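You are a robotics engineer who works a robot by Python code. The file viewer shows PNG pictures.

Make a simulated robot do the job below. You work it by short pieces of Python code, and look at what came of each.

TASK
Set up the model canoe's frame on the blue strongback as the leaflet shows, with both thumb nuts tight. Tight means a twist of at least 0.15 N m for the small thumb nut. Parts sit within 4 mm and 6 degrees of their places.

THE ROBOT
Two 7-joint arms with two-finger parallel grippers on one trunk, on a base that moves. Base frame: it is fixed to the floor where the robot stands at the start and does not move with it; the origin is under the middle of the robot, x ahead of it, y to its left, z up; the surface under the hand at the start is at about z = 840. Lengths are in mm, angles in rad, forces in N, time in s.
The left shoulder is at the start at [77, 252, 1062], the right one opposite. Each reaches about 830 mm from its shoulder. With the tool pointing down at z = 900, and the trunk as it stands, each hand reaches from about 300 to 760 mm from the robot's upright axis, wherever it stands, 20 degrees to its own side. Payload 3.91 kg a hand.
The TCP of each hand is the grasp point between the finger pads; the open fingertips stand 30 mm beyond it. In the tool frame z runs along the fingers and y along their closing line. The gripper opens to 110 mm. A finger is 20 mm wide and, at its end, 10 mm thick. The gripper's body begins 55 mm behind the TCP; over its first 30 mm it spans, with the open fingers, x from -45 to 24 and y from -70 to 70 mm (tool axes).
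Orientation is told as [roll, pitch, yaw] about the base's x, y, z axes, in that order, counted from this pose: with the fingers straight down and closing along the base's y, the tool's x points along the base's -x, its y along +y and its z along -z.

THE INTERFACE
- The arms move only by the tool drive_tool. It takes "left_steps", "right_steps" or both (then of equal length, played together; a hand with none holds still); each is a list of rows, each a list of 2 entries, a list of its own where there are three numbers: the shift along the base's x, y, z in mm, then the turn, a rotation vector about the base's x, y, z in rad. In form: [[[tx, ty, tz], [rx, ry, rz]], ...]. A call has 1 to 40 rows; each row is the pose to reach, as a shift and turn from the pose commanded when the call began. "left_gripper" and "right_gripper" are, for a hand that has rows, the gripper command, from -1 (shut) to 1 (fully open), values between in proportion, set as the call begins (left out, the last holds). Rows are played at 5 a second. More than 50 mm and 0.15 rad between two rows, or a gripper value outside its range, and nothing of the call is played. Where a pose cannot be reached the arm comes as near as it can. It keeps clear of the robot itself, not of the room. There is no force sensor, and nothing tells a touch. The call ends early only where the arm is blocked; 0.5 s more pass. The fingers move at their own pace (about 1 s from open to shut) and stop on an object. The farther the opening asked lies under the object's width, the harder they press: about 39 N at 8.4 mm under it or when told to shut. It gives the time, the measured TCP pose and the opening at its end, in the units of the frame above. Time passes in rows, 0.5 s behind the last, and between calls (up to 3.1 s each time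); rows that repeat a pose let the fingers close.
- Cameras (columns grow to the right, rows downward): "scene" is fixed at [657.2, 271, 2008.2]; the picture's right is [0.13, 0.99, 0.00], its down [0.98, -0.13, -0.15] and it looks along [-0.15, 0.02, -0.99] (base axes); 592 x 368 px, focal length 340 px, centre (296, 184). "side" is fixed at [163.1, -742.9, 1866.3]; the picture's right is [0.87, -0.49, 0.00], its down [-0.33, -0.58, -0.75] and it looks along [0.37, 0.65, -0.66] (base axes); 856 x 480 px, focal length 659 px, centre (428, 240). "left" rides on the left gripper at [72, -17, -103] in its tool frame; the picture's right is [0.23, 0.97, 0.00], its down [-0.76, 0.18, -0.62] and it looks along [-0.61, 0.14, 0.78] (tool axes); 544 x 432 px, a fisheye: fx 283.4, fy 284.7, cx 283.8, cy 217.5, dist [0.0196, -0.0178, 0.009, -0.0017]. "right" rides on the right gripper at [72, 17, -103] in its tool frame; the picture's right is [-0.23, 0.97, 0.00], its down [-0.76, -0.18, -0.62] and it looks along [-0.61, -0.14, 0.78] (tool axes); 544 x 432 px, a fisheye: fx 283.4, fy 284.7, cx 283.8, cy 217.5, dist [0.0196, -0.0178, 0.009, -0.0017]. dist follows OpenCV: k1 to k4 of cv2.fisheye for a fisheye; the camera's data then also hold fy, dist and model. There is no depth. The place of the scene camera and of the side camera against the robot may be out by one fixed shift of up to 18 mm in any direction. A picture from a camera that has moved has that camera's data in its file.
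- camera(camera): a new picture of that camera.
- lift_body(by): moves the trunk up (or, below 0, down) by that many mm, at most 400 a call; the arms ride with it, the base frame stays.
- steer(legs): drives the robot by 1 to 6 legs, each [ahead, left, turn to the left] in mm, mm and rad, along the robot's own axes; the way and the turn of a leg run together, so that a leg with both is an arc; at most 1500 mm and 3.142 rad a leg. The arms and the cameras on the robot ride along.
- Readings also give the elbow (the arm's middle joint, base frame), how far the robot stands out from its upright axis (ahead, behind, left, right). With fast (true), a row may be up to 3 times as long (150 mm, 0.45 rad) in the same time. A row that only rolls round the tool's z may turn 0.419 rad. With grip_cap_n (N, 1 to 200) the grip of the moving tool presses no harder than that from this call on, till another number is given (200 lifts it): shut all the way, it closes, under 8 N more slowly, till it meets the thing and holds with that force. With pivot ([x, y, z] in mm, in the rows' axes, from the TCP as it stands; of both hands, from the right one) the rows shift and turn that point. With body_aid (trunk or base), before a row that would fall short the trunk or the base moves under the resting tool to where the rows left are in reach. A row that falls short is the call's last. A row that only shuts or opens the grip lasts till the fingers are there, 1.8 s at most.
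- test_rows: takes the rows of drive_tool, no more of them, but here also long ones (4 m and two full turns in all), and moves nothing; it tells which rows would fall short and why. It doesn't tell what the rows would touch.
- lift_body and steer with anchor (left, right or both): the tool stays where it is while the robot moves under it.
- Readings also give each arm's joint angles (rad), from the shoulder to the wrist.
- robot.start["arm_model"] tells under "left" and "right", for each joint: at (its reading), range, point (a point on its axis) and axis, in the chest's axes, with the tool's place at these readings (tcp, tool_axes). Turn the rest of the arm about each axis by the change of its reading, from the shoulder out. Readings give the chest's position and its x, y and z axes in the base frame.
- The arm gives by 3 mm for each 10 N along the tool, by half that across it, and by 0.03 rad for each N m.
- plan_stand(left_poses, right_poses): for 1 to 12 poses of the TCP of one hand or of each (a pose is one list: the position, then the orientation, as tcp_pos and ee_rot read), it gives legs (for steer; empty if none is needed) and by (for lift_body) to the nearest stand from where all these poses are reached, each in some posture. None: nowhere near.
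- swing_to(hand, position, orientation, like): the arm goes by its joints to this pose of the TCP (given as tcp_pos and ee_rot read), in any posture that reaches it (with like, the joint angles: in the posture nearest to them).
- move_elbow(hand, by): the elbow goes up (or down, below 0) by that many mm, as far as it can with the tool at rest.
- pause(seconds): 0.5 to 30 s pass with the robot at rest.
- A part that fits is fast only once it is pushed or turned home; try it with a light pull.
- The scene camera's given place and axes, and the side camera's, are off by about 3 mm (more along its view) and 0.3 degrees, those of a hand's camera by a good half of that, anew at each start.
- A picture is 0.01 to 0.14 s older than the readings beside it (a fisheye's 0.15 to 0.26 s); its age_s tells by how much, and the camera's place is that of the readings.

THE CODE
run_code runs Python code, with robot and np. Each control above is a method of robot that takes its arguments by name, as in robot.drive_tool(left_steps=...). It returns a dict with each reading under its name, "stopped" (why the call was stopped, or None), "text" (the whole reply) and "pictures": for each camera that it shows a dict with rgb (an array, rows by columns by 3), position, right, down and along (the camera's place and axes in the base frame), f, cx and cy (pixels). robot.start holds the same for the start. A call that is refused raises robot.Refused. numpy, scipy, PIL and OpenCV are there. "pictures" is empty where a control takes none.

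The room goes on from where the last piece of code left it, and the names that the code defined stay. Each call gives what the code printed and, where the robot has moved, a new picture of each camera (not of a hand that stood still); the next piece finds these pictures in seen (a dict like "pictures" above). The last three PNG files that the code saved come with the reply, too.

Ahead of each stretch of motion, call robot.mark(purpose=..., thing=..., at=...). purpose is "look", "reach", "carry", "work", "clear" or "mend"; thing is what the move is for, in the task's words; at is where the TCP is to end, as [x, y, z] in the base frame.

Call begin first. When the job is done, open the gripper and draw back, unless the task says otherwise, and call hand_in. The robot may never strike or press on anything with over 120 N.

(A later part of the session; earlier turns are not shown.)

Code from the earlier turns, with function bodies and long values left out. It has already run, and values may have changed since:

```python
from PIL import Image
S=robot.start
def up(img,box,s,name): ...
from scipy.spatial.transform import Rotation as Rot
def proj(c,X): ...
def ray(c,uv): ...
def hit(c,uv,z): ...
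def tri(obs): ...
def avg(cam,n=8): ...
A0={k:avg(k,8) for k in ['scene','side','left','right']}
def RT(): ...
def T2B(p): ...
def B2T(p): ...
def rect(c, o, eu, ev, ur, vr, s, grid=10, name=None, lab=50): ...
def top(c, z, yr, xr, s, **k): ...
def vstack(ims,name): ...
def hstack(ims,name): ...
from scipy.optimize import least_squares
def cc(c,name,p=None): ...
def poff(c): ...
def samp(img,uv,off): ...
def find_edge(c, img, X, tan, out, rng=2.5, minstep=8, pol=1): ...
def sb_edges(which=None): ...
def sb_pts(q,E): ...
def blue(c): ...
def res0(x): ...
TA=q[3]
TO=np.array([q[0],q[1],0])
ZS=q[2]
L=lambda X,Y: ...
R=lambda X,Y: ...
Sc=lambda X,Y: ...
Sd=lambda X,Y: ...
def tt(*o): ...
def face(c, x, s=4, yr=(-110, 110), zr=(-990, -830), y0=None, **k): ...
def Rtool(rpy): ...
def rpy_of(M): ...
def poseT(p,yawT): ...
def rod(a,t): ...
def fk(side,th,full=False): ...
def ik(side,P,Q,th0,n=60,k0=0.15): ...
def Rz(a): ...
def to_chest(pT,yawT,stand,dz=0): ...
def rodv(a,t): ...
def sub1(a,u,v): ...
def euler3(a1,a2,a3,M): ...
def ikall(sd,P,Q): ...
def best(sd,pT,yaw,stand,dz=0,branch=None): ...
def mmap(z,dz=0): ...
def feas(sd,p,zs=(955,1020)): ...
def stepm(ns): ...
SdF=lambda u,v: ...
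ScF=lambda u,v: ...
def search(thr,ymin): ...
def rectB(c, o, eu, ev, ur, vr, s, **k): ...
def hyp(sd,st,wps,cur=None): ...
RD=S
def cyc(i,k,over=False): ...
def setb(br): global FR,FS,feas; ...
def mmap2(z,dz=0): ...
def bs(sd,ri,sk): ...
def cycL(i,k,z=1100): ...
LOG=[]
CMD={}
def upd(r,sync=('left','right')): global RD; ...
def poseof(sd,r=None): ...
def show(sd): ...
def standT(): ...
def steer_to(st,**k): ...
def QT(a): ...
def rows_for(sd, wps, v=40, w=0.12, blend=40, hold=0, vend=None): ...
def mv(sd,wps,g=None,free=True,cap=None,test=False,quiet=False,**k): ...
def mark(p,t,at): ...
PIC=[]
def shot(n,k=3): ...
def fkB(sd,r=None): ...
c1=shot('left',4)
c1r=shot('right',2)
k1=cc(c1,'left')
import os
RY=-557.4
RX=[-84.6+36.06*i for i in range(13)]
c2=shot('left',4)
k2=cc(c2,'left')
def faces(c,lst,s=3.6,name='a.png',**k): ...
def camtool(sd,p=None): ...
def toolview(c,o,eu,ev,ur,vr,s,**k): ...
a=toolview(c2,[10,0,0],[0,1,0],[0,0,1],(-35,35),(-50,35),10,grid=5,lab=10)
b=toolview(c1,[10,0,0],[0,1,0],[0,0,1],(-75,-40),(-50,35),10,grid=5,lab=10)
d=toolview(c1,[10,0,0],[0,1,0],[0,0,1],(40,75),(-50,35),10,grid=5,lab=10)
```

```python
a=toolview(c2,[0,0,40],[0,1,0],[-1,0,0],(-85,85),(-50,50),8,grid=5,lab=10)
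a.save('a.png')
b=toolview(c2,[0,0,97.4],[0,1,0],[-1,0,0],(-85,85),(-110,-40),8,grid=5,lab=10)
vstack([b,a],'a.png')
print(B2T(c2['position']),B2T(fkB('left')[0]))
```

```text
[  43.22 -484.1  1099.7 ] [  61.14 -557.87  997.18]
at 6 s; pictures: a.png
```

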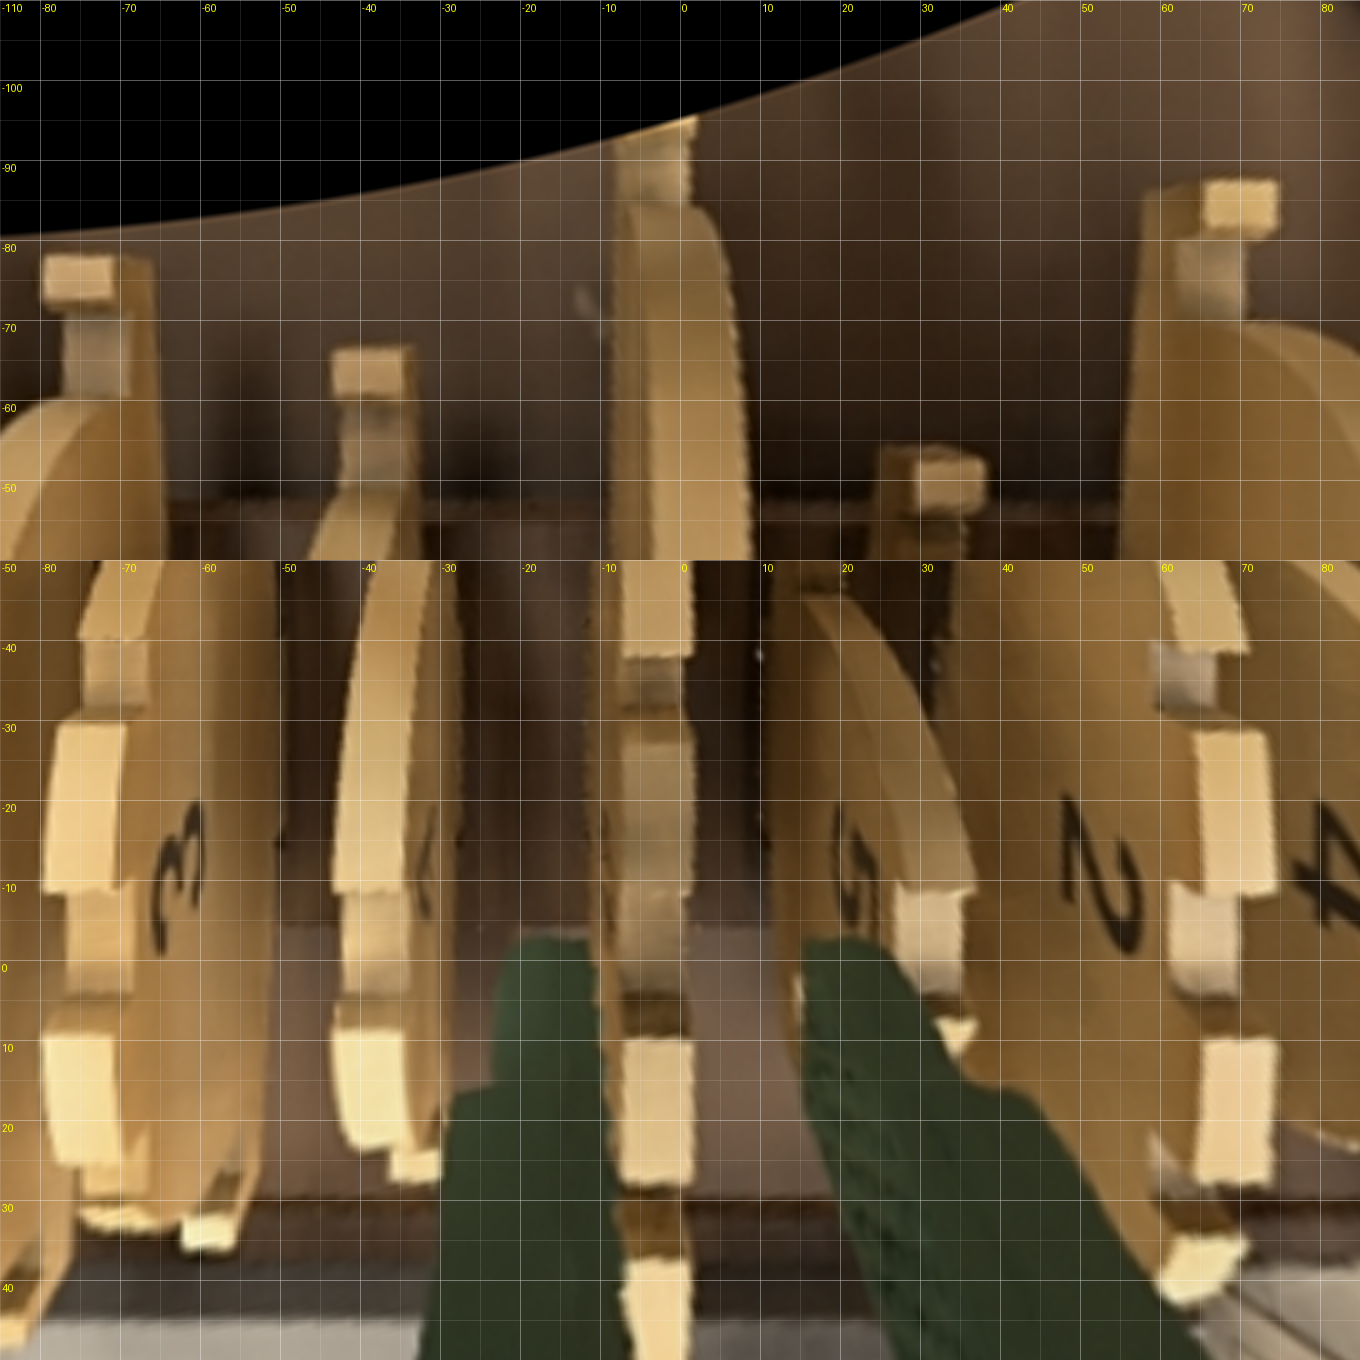

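```python
def grip(sd,g,cap=None,free=False):
    a={sd+'_steps':[[[0,0,0],[0,0,0]]],sd+'_gripper':float(np.clip(g/55-1,-1,1))}
    if cap is not None: a['grip_cap_n']=cap
    r=upd(robot.drive_tool(**a),sync=(sd,) if free else ()); show(sd); print('    off aim',(np.array(r[sd+'_tcp_pos'])-CMD[sd][0])@RT())
mv('left',[([57.5,-557.8,975],-90),([57.5,-557.8,948],-90)],v=25)
c3=shot('left',2)
grip('left',0)
c4=shot('left',3)
mark('carry','mould 0',[0,0,962])
p,a=poseof('left')
mv('left',[([57.5,-557.8,1060],-90)],v=25,free=False)
c5=shot('left',3); s5=shot('side',4); r5=shot('right',4)
hstack([toolview(c,[0,0,-9.4],[0,1,0],[-1,0,0],(-30,30),(-70,20),8,grid=5,lab=10) for c in (c3,c4,c5)],'a.png')
hstack([face(cc(s5,'side'),53,3.6,zr=(-1090,-900)),face(cc(r5,'right'),53,3.6,zr=(-1090,-900))],'b.png')
```

```text
t6.9 left T [  59.96 -558.36  948.6 ] rpy [ -0.06   0.11 -90.32] open 23.7 q [-0.13  2.28  0.66  1.92  2.02 -1.25 -0.17]
    rows 5 off aim [ 2.46 -0.56  0.6 ] [ 0.11  0.06 -0.32]
t7.5 left T [  59.93 -558.14  948.6 ] rpy [ -0.17  -0.4  -90.38] open 8.6 q [-0.13  2.27  0.66  1.92  2.03 -1.25 -0.18]
    off aim [-0.03  0.22  0.  ]
t9.2 left T [  54.6  -556.43 1062.2 ] rpy [ -0.11  -0.46 -89.98] open 8.5 q [ 0.03  2.31  0.74  1.79  2.2  -1.49 -0.24]
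    rows 7 off aim [-2.9   1.37  2.2 ] [-0.46  0.11  0.02]
at 9 s; pictures: scene, left, side, a.png, b.png
```

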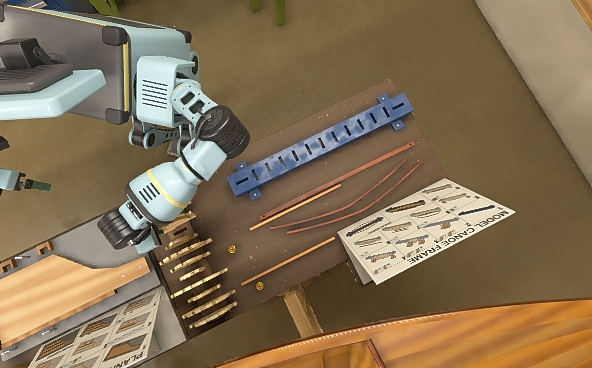

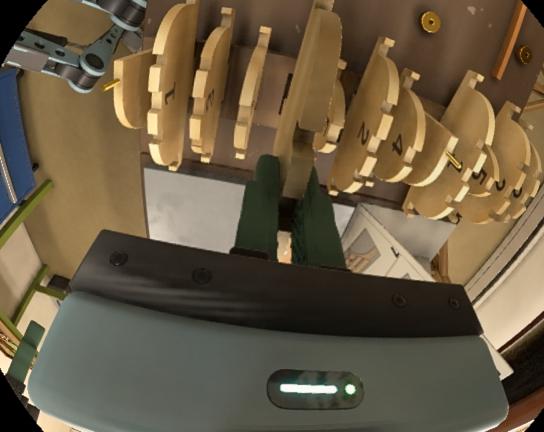

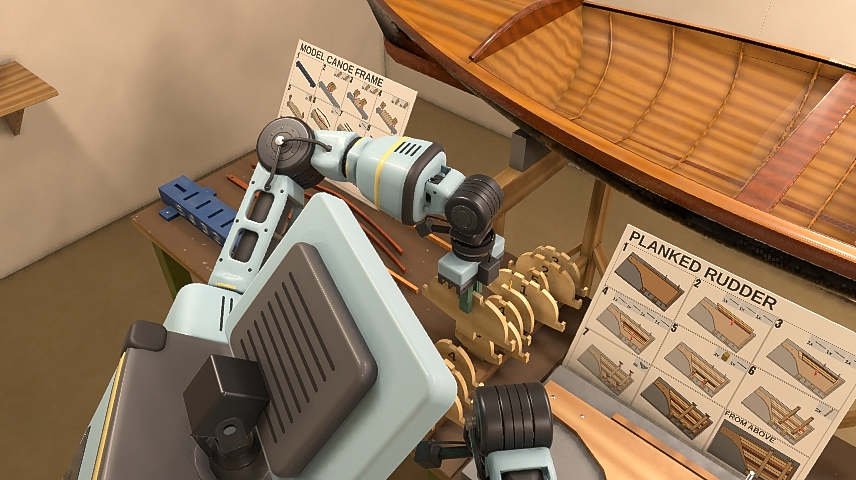

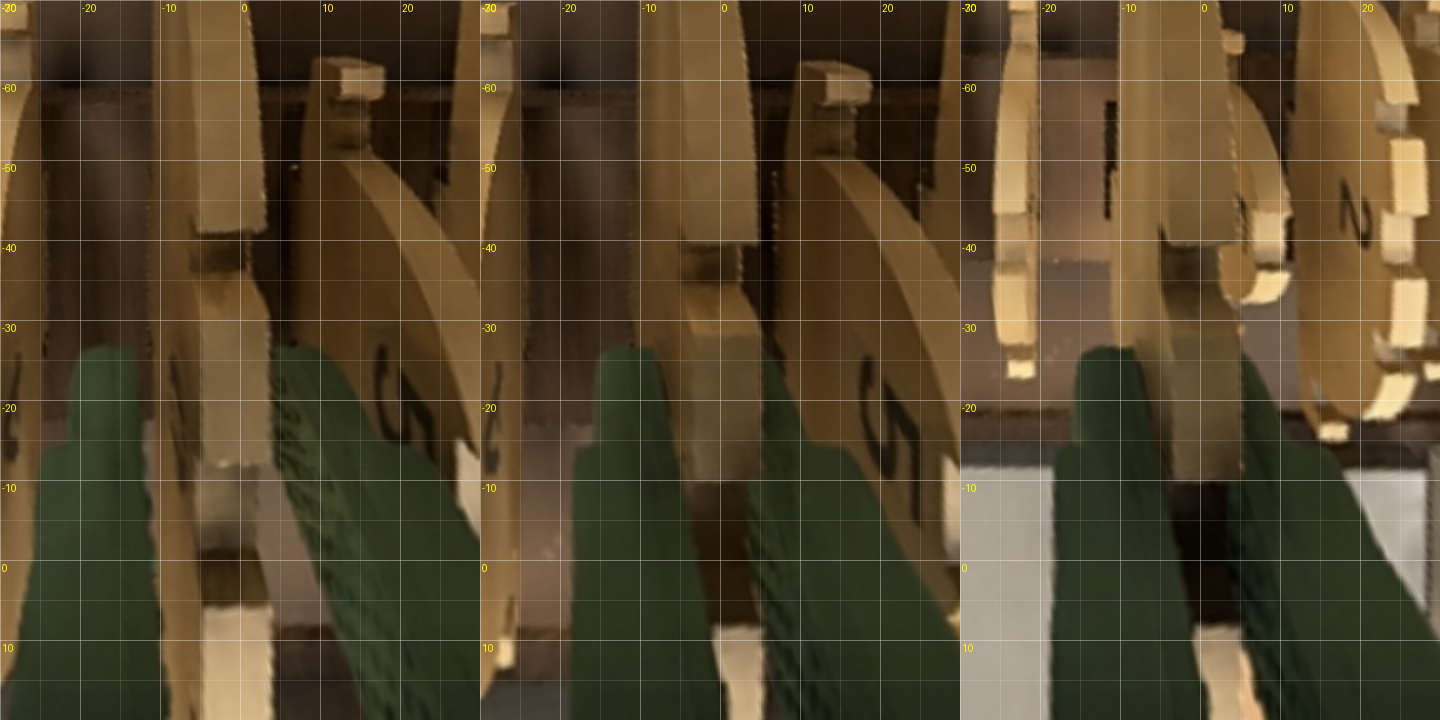

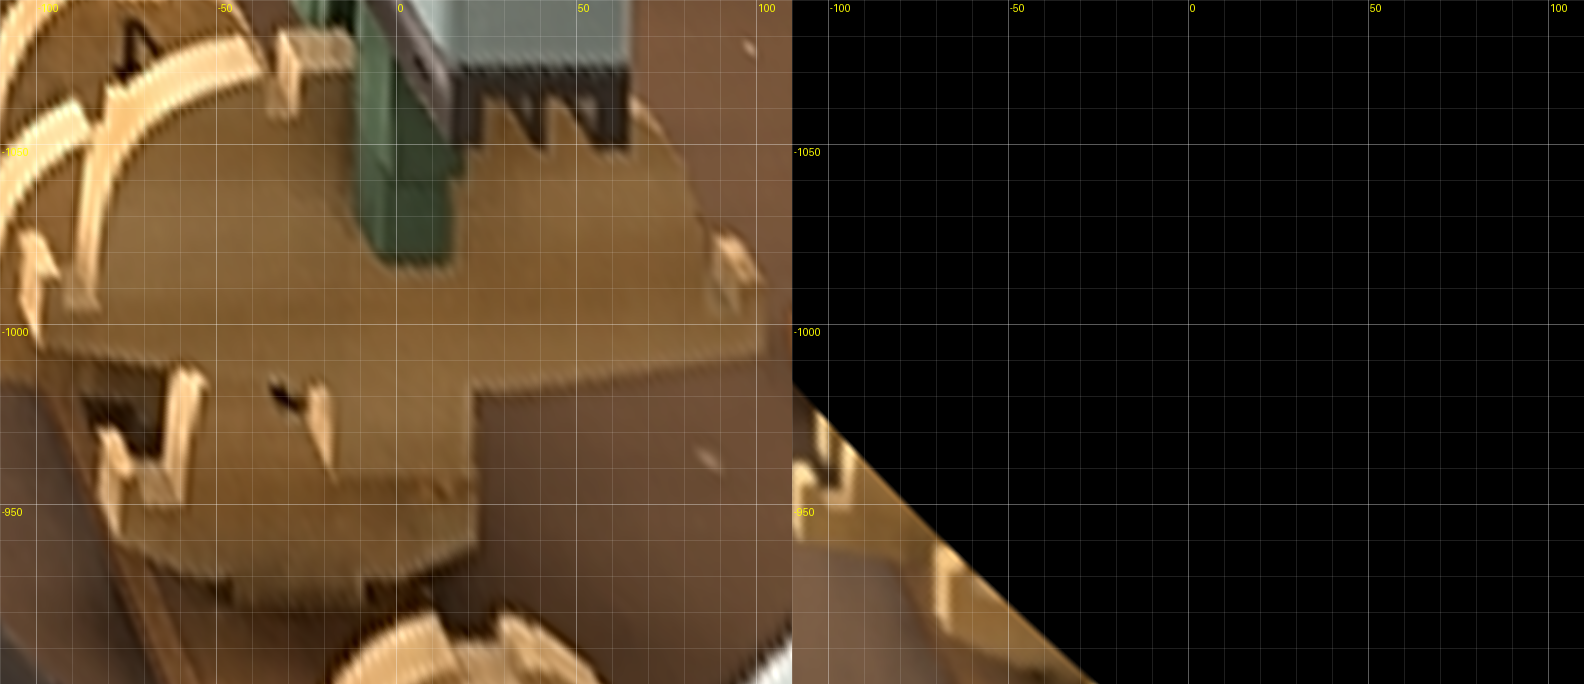

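```python
c5=shot('left',3)
CMD['left']=(T2B([55.7,-557.2,1060.5]),QT([-0.05,-0.35,-89.9]))
def est(sd,c=None):
    # mean of the independent readings of the TCP
    ps=[np.array(RD[sd+'_tcp_pos'])]
    if c is not None: ps.append(c['position']-Rtool(RD[sd+'_ee_rot'])@[72,-17 if sd=='left' else 17,-103])
    return B2T(np.mean(ps,0))
_mv=mv
def mv(sd,wps,free=False,**k): return _mv(sd,wps,free=free,**k)
w=[([57,-440,1064],[0,-.3,-86]),([20,-150,1050],[0,-.3,-20]),([0,0,1022],[0,-.3,0]),([0,0,999],[0,-.3,0])]
print(mv('left',w,test=True))
mv('left',w,blend=[60,100,14])
```

```text
(19, 'every row is in reach')
t14.1 left T [ -0.85   2.   996.9 ] rpy [ 0.29 -0.17 -0.02] open 8.5 q [ 1.7   2.41 -1.22  1.64  1.89 -1.6  -0.04]
    rows 19 off aim [-0.85  2.   -2.1 ] [ 0.29  0.13 -0.02]
at 14 s; pictures: scene, left, side
```

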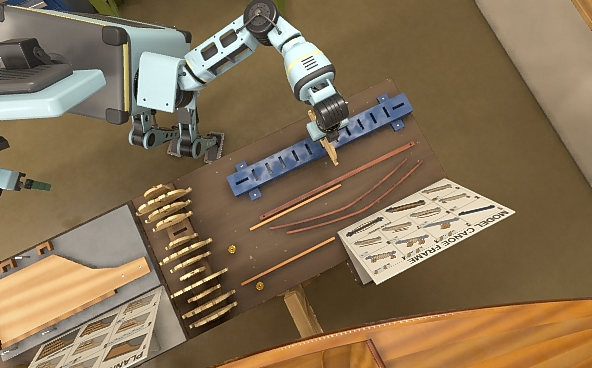

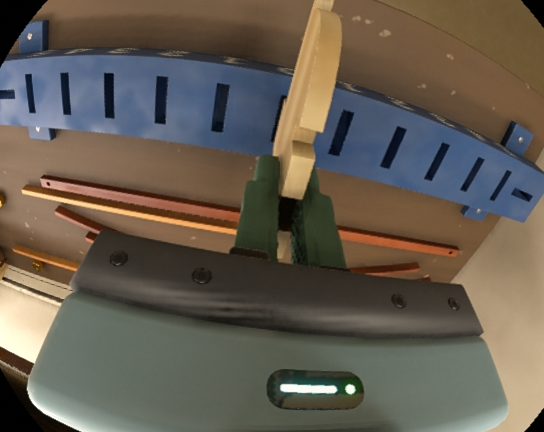

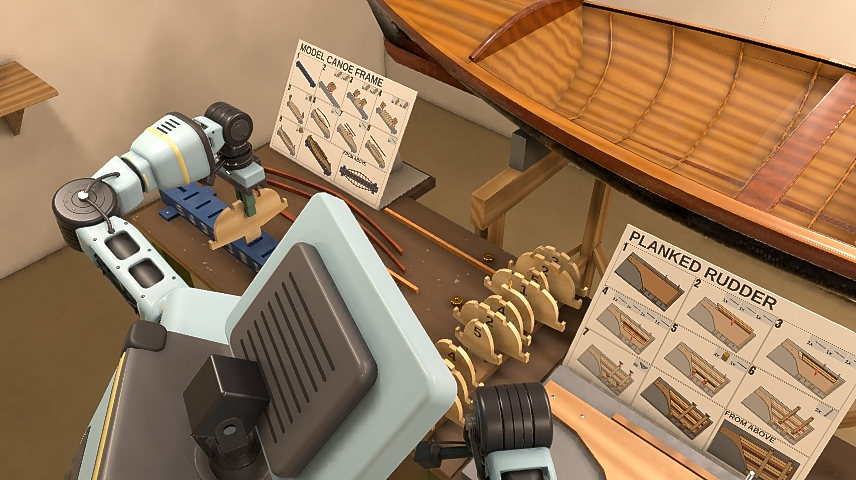

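```python
def camat(sd,P,Q,rgb=None):
    ct=camtool(sd); o=dict(ct); o['position']=P+Q@ct['position']
    for k in('right','down','along'): o[k]=Q@ct[k]
    if rgb is not None: o['rgb']=rgb
    o['name']=sd; return o
SBQ=np.array([50.0,20.28,4.8,298.2,22.2])
def sbq(): return np.r_[TO[0],TO[1],ZS,TA,SBQ]
def locate(c,slots,freedims=False,P0=None,Q0=None,verbose=True,sp=1.5,sr=0.004):
    sd=c['name']; rd=c['rd']; Q0=Rtool(rd[sd+'_ee_rot']) if Q0 is None else Q0; P0=np.array(rd[sd+'_tcp_pos']) if P0 is None else P0
    img=blue(c); f=c['rgb'].astype(float); isblue=(f[...,2]>f[...,0]*1.15+3)&(f[...,2]>f[...,1]*1.02)
    x=np.r_[np.zeros(6),SBQ]
    def cam(x): return camat(sd,P0+RT()@x[:3],Rot.from_rotvec(RT()@x[3:6]).as_matrix()@Q0)
    for rng in (5,2.5,1.5):
        E=sb_edges(slots); X,Tn,O=sb_pts(np.r_[sbq()[:4],x[6:]],E); k=cam(x); uv,nn,ok=find_edge(k,img,X,Tn,O,rng=rng,minstep=6)
        for d in (1.5,3):
            u=np.clip(np.round(uv+d*nn).astype(int),0,[543,431]); ok&=isblue[u[:,1],u[:,0]]
        E=[e for e,o in zip(E,ok) if o]; uv=uv[ok]; nn=nn[ok]
        def res(x):
            X,_,_=sb_pts(np.r_[sbq()[:4],x[6:]],E)
            return np.r_[((proj(cam(x),X)-uv)*nn).sum(1)/0.3,x[:3]/sp,x[3:6]/sr,(x[6:]-SBQ)/([.001,.3,.3,.5,.3] if freedims else .001)]
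        s=least_squares(res,x,loss='soft_l1',x_scale='jac'); x=s.x
    k=cam(x); k['rgb']=c['rgb']; P=B2T(P0)+x[:3]; Q=Rot.from_rotvec(RT()@x[3:6]).as_matrix()@Q0
    if verbose: print('located',P,np.degrees(rpy_of(RT().T@Q)),'d',x[:3],np.degrees(x[3:6]),'n',len(E),'rms %.2f'%(np.median(np.abs(s.fun[:len(E)]))*.3*1.5),x[6:] if freedims else '')
    k['P']=P; k['Q']=Q
    return k
c6=shot('left',6); s6=shot('side',6)
k6=locate(c6,[-5,-4,-3,-2,-1,1,2,3,4,5],True); _=locate(c6,[-2,-1,1,2],True); print(est('left',c6),B2T(fkB('left')[0]))
a=top(k6,ZS,(-65,65),(-45,45),11,grid=5,lab=10)
b=rect(cc(s6,'side'),[0,-4.5,0],[1,0,0],[0,0,-1],(-120,120),(-1020,-860),6,name='b.png')
a.save('a.png')
```

```text
located [ -0.91   0.76 997.  ] [ 0.33 -0.21 -0.17] d [-0.06 -1.23  0.1 ] [ 0.04 -0.03 -0.15] n 220 rms 0.12 [ 50.    20.39   4.92 298.2   22.2 ]
located [ -0.87   0.72 996.84] [ 0.35 -0.22 -0.14] d [-0.02 -1.28 -0.06] [ 0.07 -0.05 -0.11] n 88 rms 0.13 [ 50.    20.38   4.92 298.2   22.2 ]
[ -0.99   1.56 996.95] [  0.33   0.55 997.58]
at 14 s; pictures: b.png, a.png
```

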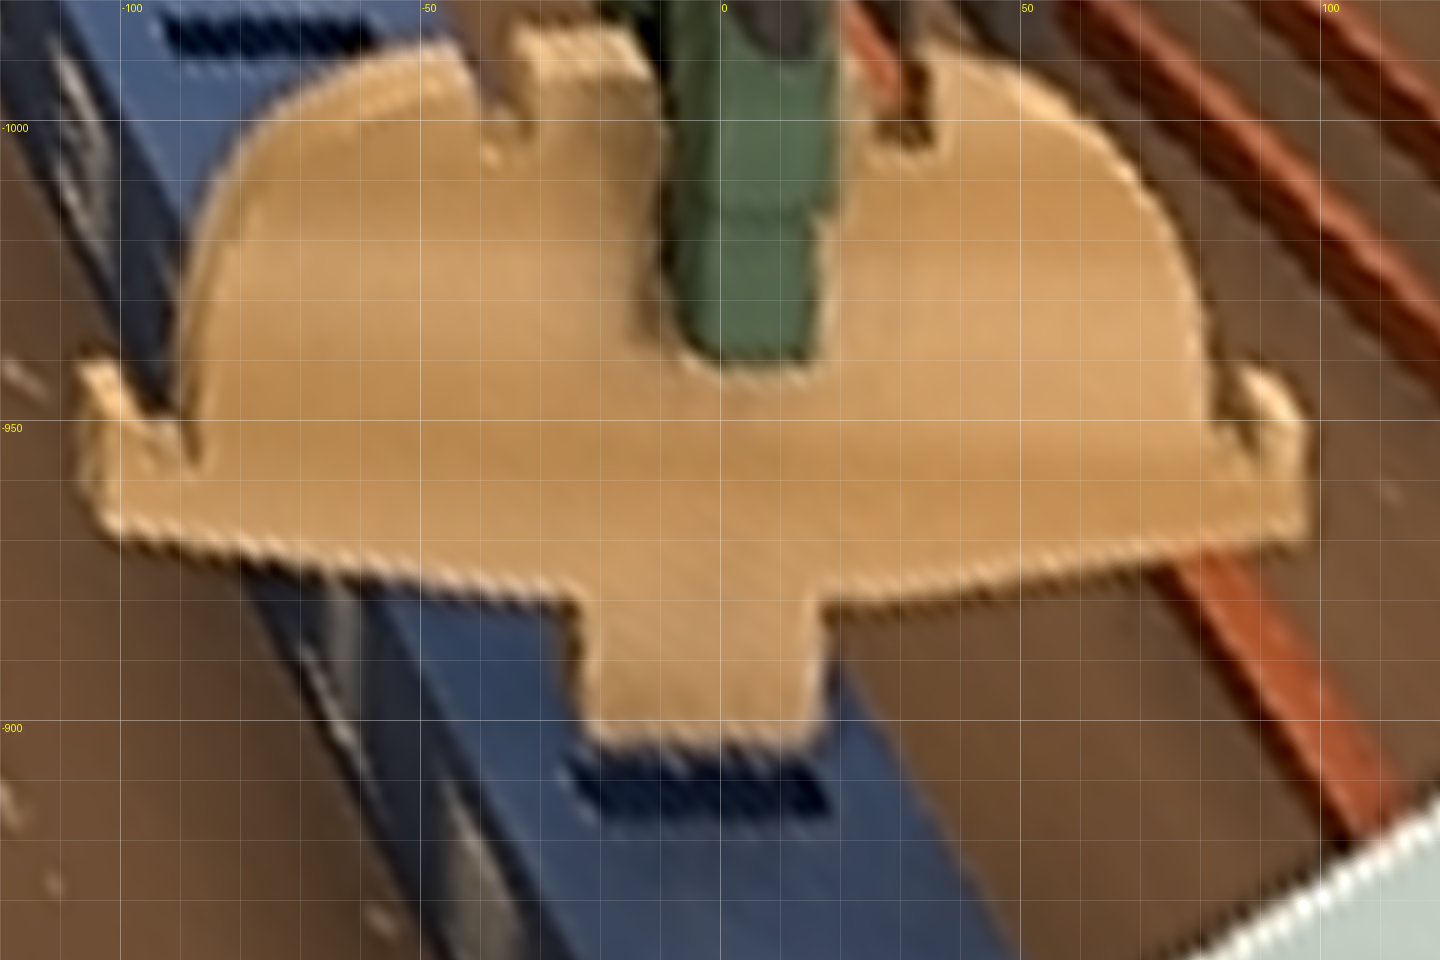

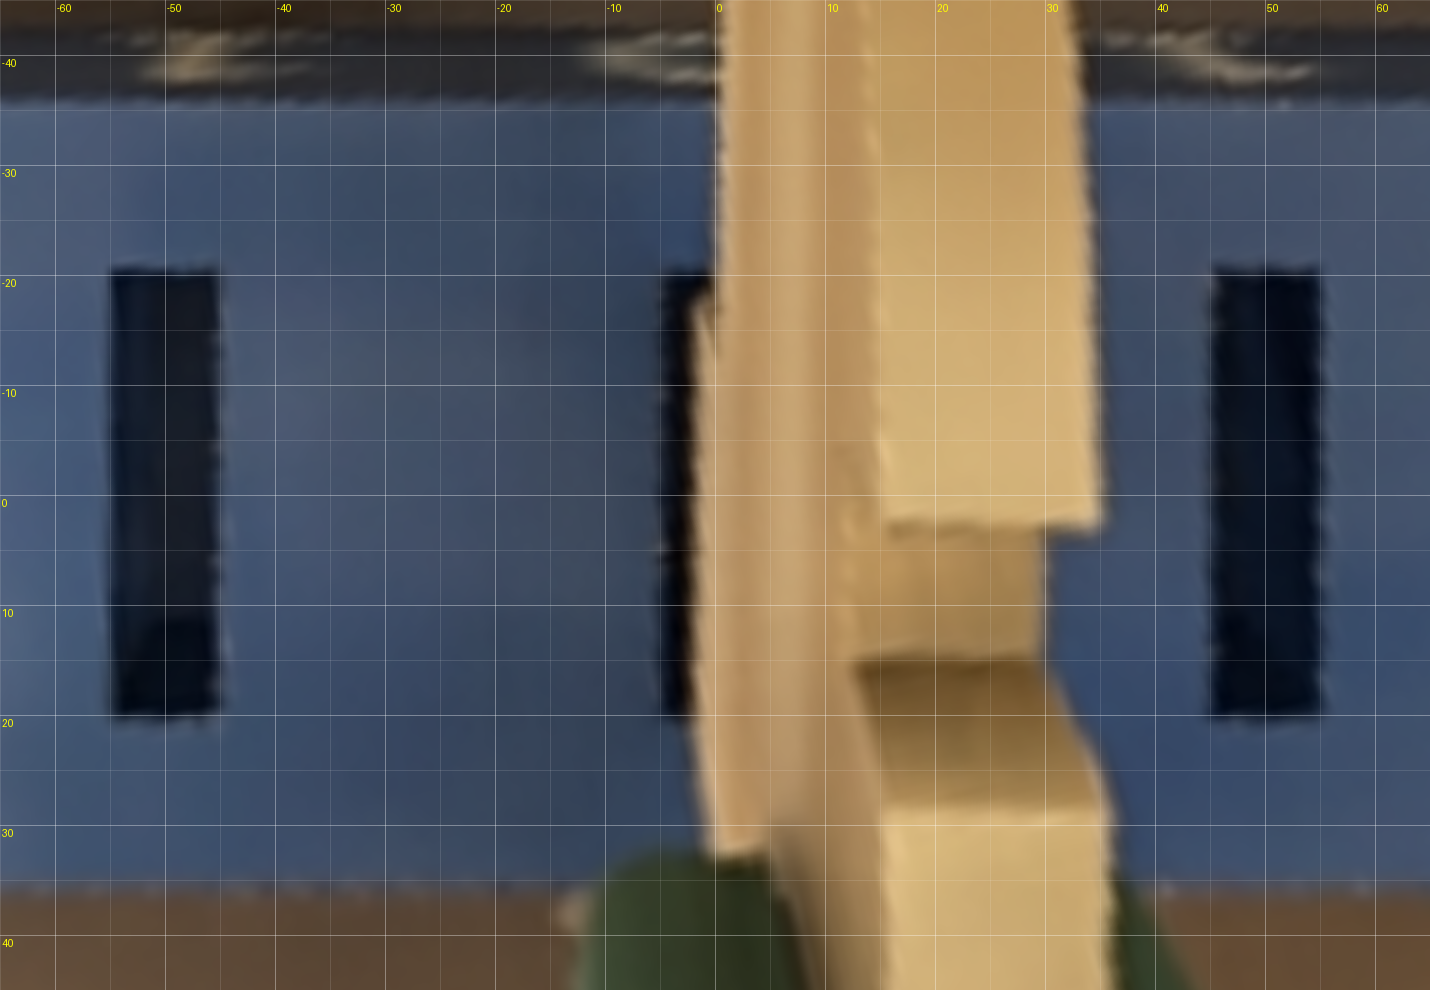

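```python
a=toolview(c6,[0,0,103],[0,1,0],[-1,0,0],(-12,12),(-45,35),14,grid=1,lab=5)
b=toolview(c6,[0,-4.1,0],[-1,0,0],[0,0,1],(-110,40),(-20,120),7,grid=5,lab=10)
hstack([a,b],'a.png')
```

```text
at 14 s; pictures: a.png
```

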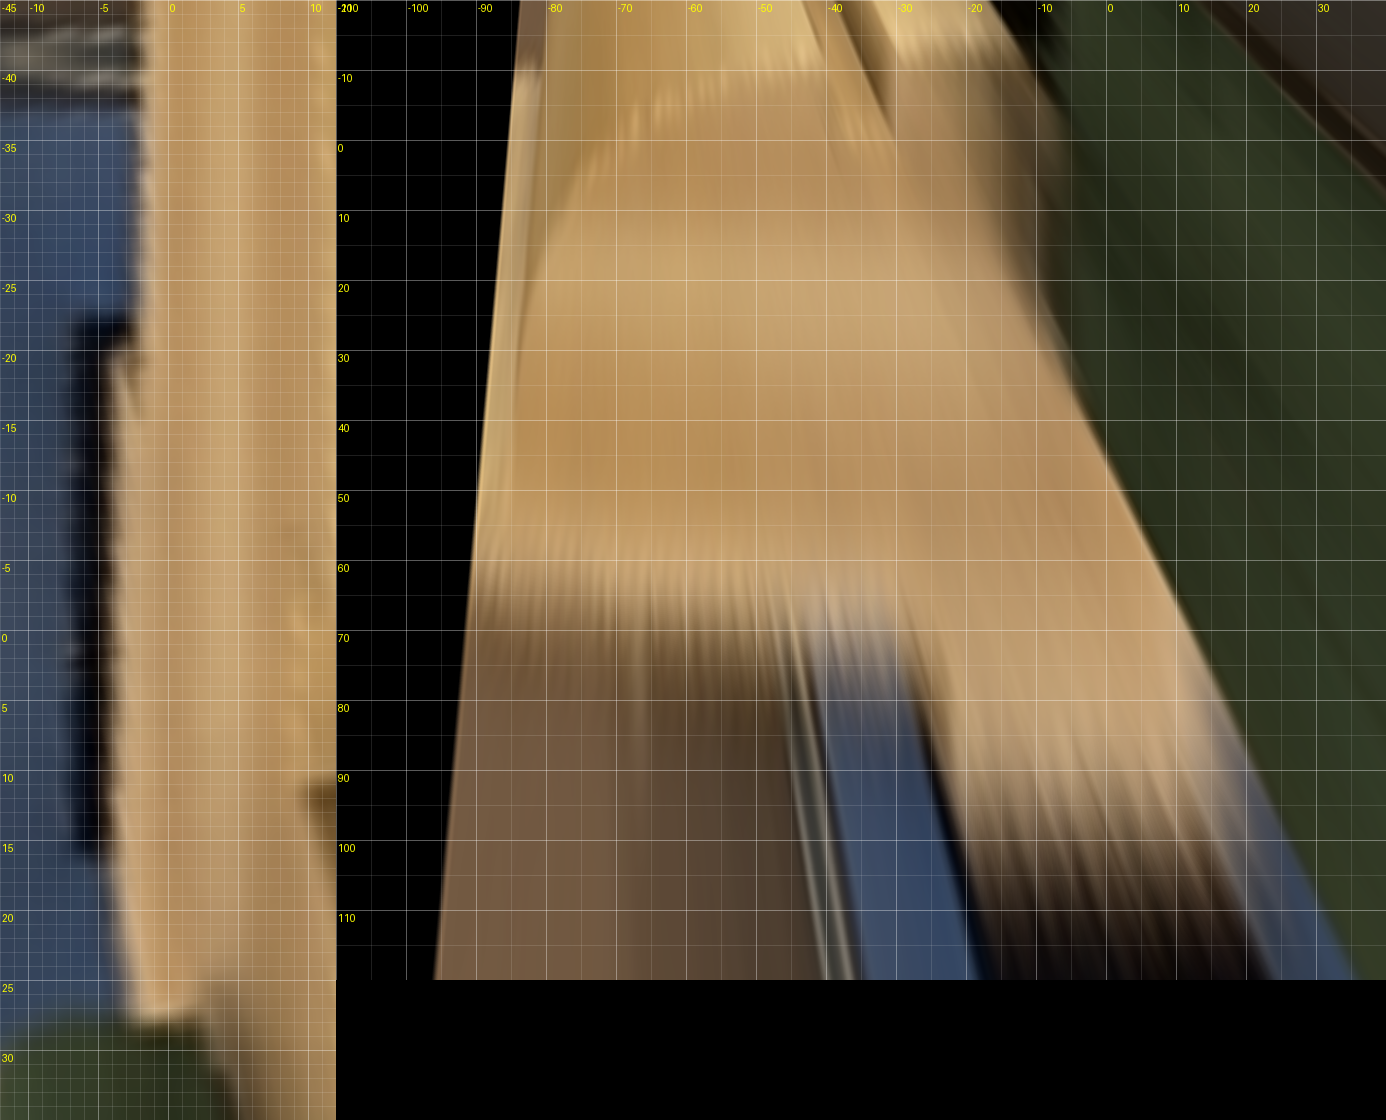

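```python
def setcmd(sd,k): CMD[sd]=(T2B(k['P']),k['Q'])
def tabT(k,t): return k['P']+RT().T@k['Q']@np.array(t,float)
setcmd('left',k6); tab=np.array([1.3,0.35,103])
print(tabT(k6,tab))
Qg=QT([0,-0.2,0]); Pg=np.array([0,0,ZS+3])-RT().T@Qg@tab
mv('left',[(Pg,Qg)],v=8)
upd(robot.pause(seconds=0.5),sync=())
c7=shot('left',4); k7=locate(c7,[-3,-2,-1,1,2,3]); print(Pg,'tab',tabT(k7,tab))
top(k7,ZS,(-65,65),(-45,45),8,grid=5,lab=10,name='a.png')
```

```text
[ -1.84   1.7  894.  ]
t14.9 left T [  1.45  -0.26 990.1 ] rpy [-0.11 -0.06  0.38] open 8.5 q [ 1.71  2.4  -1.23  1.65  1.89 -1.59 -0.02]
    rows 3 off aim [0.51 0.09 1.1 ] [-0.12  0.14  0.38]
located [  1.77  -2.43 989.29] [-0.21  0.2   0.36] d [ 0.41 -2.2  -0.91] [-0.1   0.26 -0.02] n 132 rms 0.20 
[  0.94  -0.35 989.  ] tab [  0.1   -2.47 886.29]
at 15 s; pictures: scene, left, side, a.png
```

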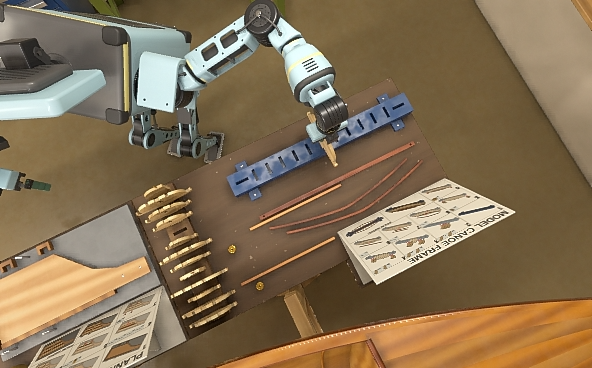

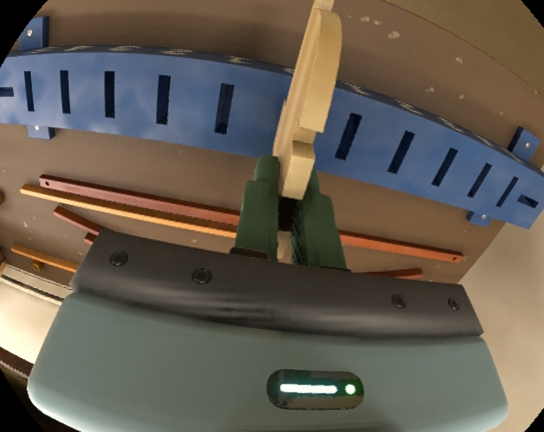

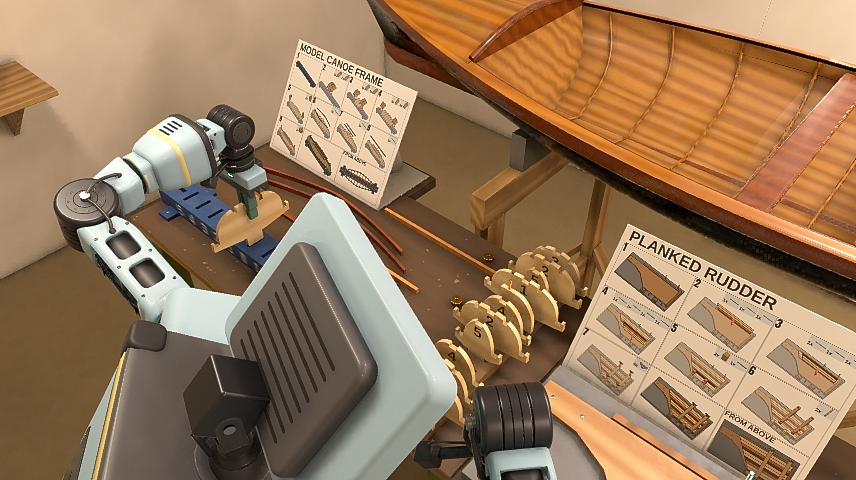

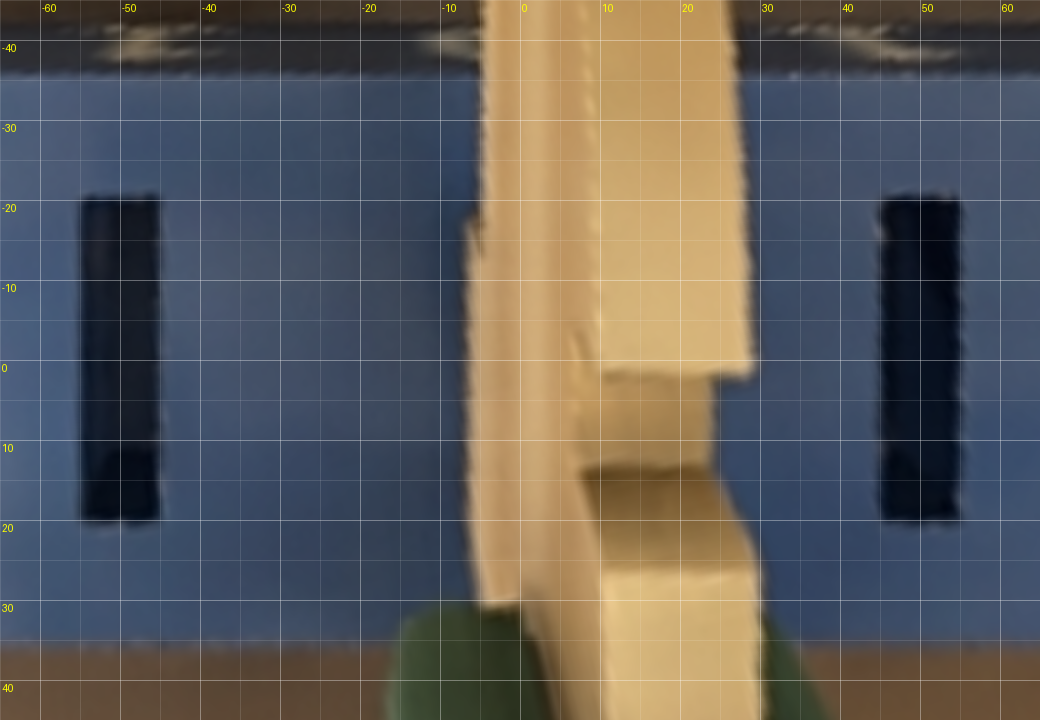

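```python
for r in LOG[1:]:
    P,Q=fkB('left',r); p,a=poseof('left',r)
    print(r['t'],'read',p,a,'fk',B2T(P),np.degrees(rpy_of(RT().T@Q)),'\n     ',r['left_joint angles'],r['chest position'],r['robot x, y, heading'],r['chest axes'][0])
c7b=shot('left',4); k7=locate(c7b,[-3,-2,-1,1,2,3]); print(tabT(k7,tab))
```

```text
3.0 read [ -15.23 -472.1  1124.6 ] [ -0.11  -0.06 -38.35] fk [ -14.16 -473.02 1125.51] [ -0.08   0.   -38.44] 
      [0.483, 2.204, 0.562, 2.002, 2.332, -1.651, 0.675] [97.6, -261.4, 1073.5] [42.8, -242.8, -0.346] [0.7969, -0.2831, -0.5337]
5.6 read [  60.51 -557.39  997.4 ] [  0.06   0.23 -89.81] fk [  61.14 -557.87  997.18] [ -0.04   0.19 -89.81] 
      [-0.063, 2.288, 0.693, 1.869, 2.098, -1.358, -0.206] [97.6, -261.3, 1073.5] [42.8, -242.9, -0.346] [0.7968, -0.2833, -0.5337]
6.9 read [  59.96 -558.36  948.6 ] [ -0.06   0.11 -90.32] fk [  58.91 -559.26  950.37] [  0.03   0.04 -90.33] 
      [-0.134, 2.281, 0.658, 1.922, 2.025, -1.251, -0.173] [97.6, -261.2, 1073.5] [42.8, -242.9, -0.346] [0.7968, -0.2834, -0.5336]
7.5 read [  59.93 -558.14  948.6 ] [ -0.17  -0.4  -90.38] fk [  59.03 -558.66  949.89] [ -0.2   -0.35 -90.28] 
      [-0.134, 2.274, 0.658, 1.923, 2.026, -1.248, -0.176] [97.6, -261.2, 1073.5] [42.8, -242.9, -0.346] [0.7968, -0.2833, -0.5337]
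9.2 read [  54.6  -556.43 1062.2 ] [ -0.11  -0.46 -89.98] fk [  54.55 -558.06 1062.41] [ -0.17  -0.41 -89.81] 
      [0.028, 2.314, 0.745, 1.794, 2.196, -1.489, -0.239] [97.6, -261.2, 1073.5] [42.8, -242.9, -0.346] [0.7968, -0.2833, -0.5336]
14.1 read [ -0.85   2.   996.9 ] [ 0.29 -0.17 -0.02] fk [  0.33   0.55 997.58] [ 0.27 -0.23 -0.03] 
      [1.702, 2.412, -1.215, 1.642, 1.887, -1.599, -0.038] [97.6, -261.1, 1073.4] [42.8, -242.9, -0.346] [0.7967, -0.2834, -0.5338]
14.9 read [  1.45  -0.26 990.1 ] [-0.11 -0.06  0.38] fk [  2.18  -2.41 990.89] [-0.17 -0.06  0.35] 
      [1.707, 2.405, -1.23, 1.648, 1.888, -1.588, -0.024] [97.7, -261.2, 1073.4] [42.8, -242.9, -0.346] [0.7967, -0.2833, -0.5338]
15.4 read [  1.35  -0.23 990.2 ] [-0.11 -0.06  0.38] fk [  2.09  -2.38 990.89] [-0.17 -0.06  0.35] 
      [1.707, 2.405, -1.23, 1.648, 1.888, -1.588, -0.024] [97.6, -261.2, 1073.4] [42.8, -242.9, -0.346] [0.7967, -0.2833, -0.5338]
located [  1.78  -2.43 989.29] [-0.21  0.21  0.36] d [ 0.43 -2.2  -0.91] [-0.09  0.27 -0.02] n 132 rms 0.22 
[  0.11  -2.47 886.29]
at 15 s; pictures: none, as the robot has not moved
```

```python
def loc(c,slots,**k):
    P0,Q0=fkB(c['name'],c['rd']); return locate(c,slots,P0=P0,Q0=Q0,sp=2.0,sr=0.0012,**k)
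def wait(s=0.5): upd(robot.pause(seconds=s),sync=())
def fks(sd):
    P,Q=fkB(sd); return B2T(P),np.degrees(rpy_of(RT().T@Q))
SBQ[:3]=[50,20.4,4.9]
k6=loc(c6,[-3,-2,-1,1,2,3]); print(tabT(k6,tab))
k7=loc(c7b,[-3,-2,-1,1,2,3]); print(tabT(k7,tab))
setcmd('left',k7)
Qg=QT([-0.05,-0.1,0.15]); Pg=np.array([0,-0.3,ZS+1.5])-RT().T@Qg@tab
f0=fks('left')
mv('left',[(Pg,Qg),(Pg+[0,0,-3.5],Qg)],v=3,blend=1)
wait()
f1=fks('left'); print('fk d',f1[0]-f0[0],f1[1]-f0[1],'cmd d',Pg+[0,0,-3.5]-k7['P'])
c8=shot('left',4); k8=loc(c8,[-3,-2,-1,1,2,3]); print('tab',tabT(k8,tab))
top(k8,ZS,(-65,65),(-45,45),6,grid=5,lab=10,name='a.png')
```

```text
located [ -0.94   0.85 996.93] [ 0.3  -0.23 -0.16] d [-1.27  0.3  -0.65] [ 0.03 -0.   -0.13] n 132 rms 0.13 
[ -1.83   1.74 893.93]
located [  1.26  -2.41 989.33] [-0.21 -0.05  0.36] d [-0.83 -0.03 -1.56] [-0.04  0.01  0.01] n 132 rms 0.13 
[  0.05  -2.44 886.33]
t16.8 left T [ -0.03   0.98 985.  ] rpy [-0.29  0.06 -0.14] open 8.5 q [ 1.71  2.4  -1.25  1.65  1.88 -1.58 -0.04]
    rows 5 off aim [-1.15  1.54  1.  ] [-0.24  0.16 -0.29]
fk d [-0.44  2.08 -5.29] [-0.02  0.19 -0.51] cmd d [-0.14  1.85 -5.33]
located [  1.34  -0.18 984.45] [-0.22  0.11 -0.16] d [-0.32  0.12 -1.15] [-0.04 -0.01  0.01] n 132 rms 0.12 
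tab [ -0.16  -0.22 881.45]
at 17 s; pictures: scene, left, side, a.png
```

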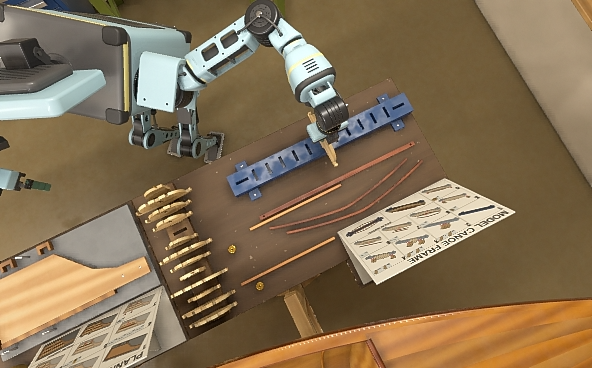

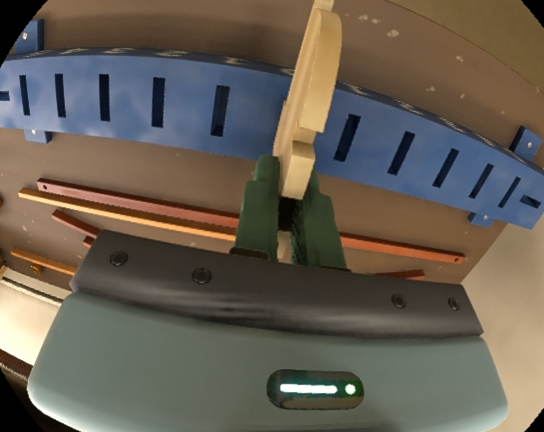

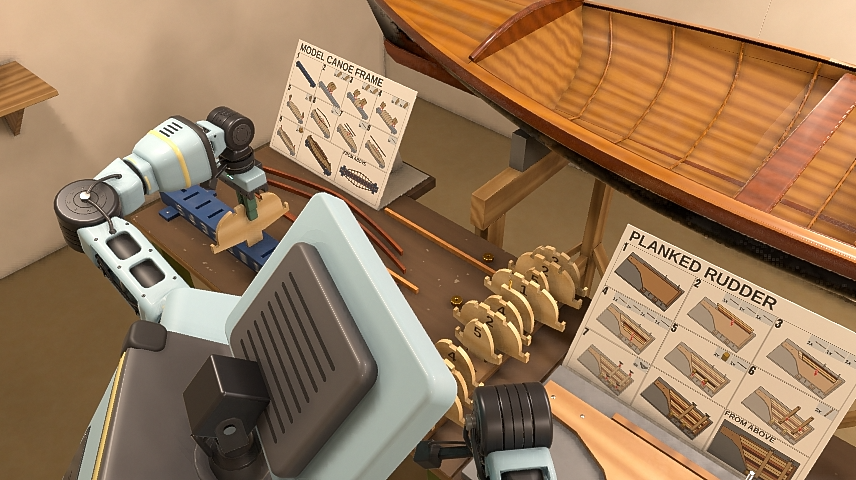

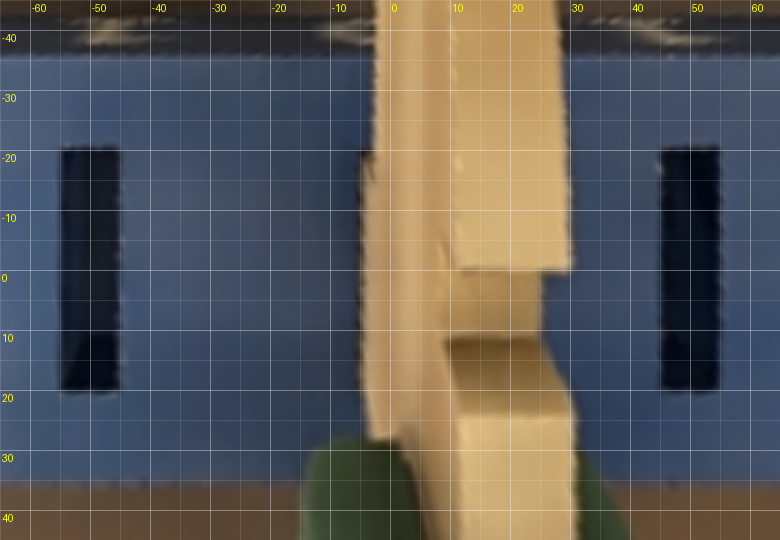

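```python
def rel(sd,d,rot=(0,0,0),**k):
    P,Q=CMD[sd]; d=np.atleast_2d(np.array(d,float)); Qn=Rot.from_rotvec(RT()@np.radians(rot)).as_matrix()@Q
    return mv(sd,[(B2T(P)+x,Qn) for x in d],**k)
def state(sd,slots=None,n=2):
    f=fks(sd); s='fk %s %s cmd %s'%(f[0],f[1],B2T(CMD[sd][0])); print(s)
    if slots:
        c=shot(sd,n); return loc(c,slots)
setcmd('left',k8)
mark('work','mould 0',[1.3,0,961])
rel('left',[0,0,-18],v=6,quiet=True); k=state('left',[-3,-2,-1,1,2,3])
if fks('left')[0][2]-B2T(CMD['left'][0])[2]<5:
    rel('left',[0,0,-11],v=4,quiet=True); k9=state('left',[-3,-2,-1,1,2,3])
```

```text
fk [  2.01  -0.51 967.7 ] [-0.2  -0.02 -0.13] cmd [  1.34  -0.18 966.45]
located [  1.35  -0.57 966.51] [-0.23 -0.01 -0.14] d [-0.66 -0.07 -1.18] [-0.03  0.01 -0.01] n 132 rms 0.13 
fk [  0.65   2.16 961.4 ] [-0.07 -0.35  0.01] cmd [  1.34  -0.18 955.45]
located [  0.97  -0.46 961.31] [-0.07 -0.34 -0.13] d [ 0.32 -2.62 -0.09] [-0.    0.   -0.14] n 132 rms 0.14
at 20 s; pictures: scene, left, side
```

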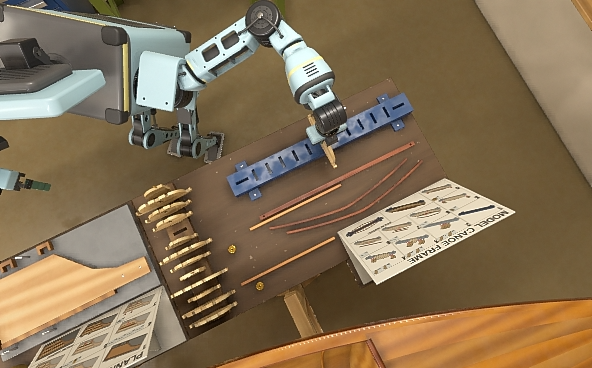

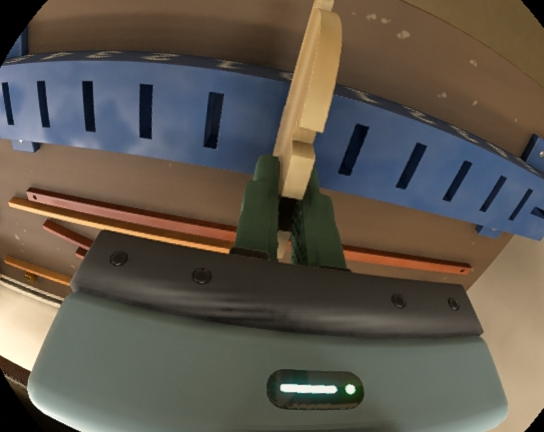

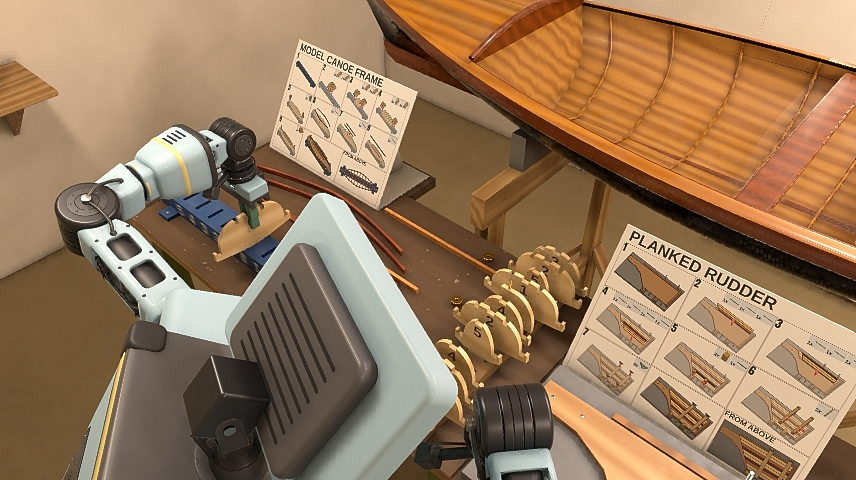

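```python
k9=state('left',[-3,-2,-1,1,2,3],4); s9=shot('side',6); c9=PIC[-2]
rect(cc(s9,'side'),[0,-4.5,0],[1,0,0],[0,0,-1],(-120,120),(-990,-860),5,name='b.png')
rel('left',[0,0,8.6],v=5,hold=1,quiet=True); k10=state('left',[-3,-2,-1,1,2,3],4)
hstack([toolview(c,[0,0,-9.4],[0,1,0],[-1,0,0],(-30,30),(-70,20),6,grid=5,lab=10) for c in (c6,c9,PIC[-1])],'a.png')
```

```text
fk [  0.65   2.16 961.4 ] [-0.07 -0.35  0.01] cmd [  1.34  -0.18 955.45]
located [  0.97  -0.47 961.3 ] [-0.07 -0.35 -0.13] d [ 0.32 -2.63 -0.1 ] [ 0.    0.   -0.14] n 132 rms 0.15 
fk [  1.07   1.55 965.04] [-0.23 -0.49  0.02] cmd [  1.34  -0.18 964.05]
located [  0.54   0.1  962.64] [-0.23 -0.47 -0.15] d [-0.53 -1.45 -2.4 ] [ 0.01  0.02 -0.18] n 132 rms 0.14
at 21 s; pictures: scene, side, b.png, a.png
```

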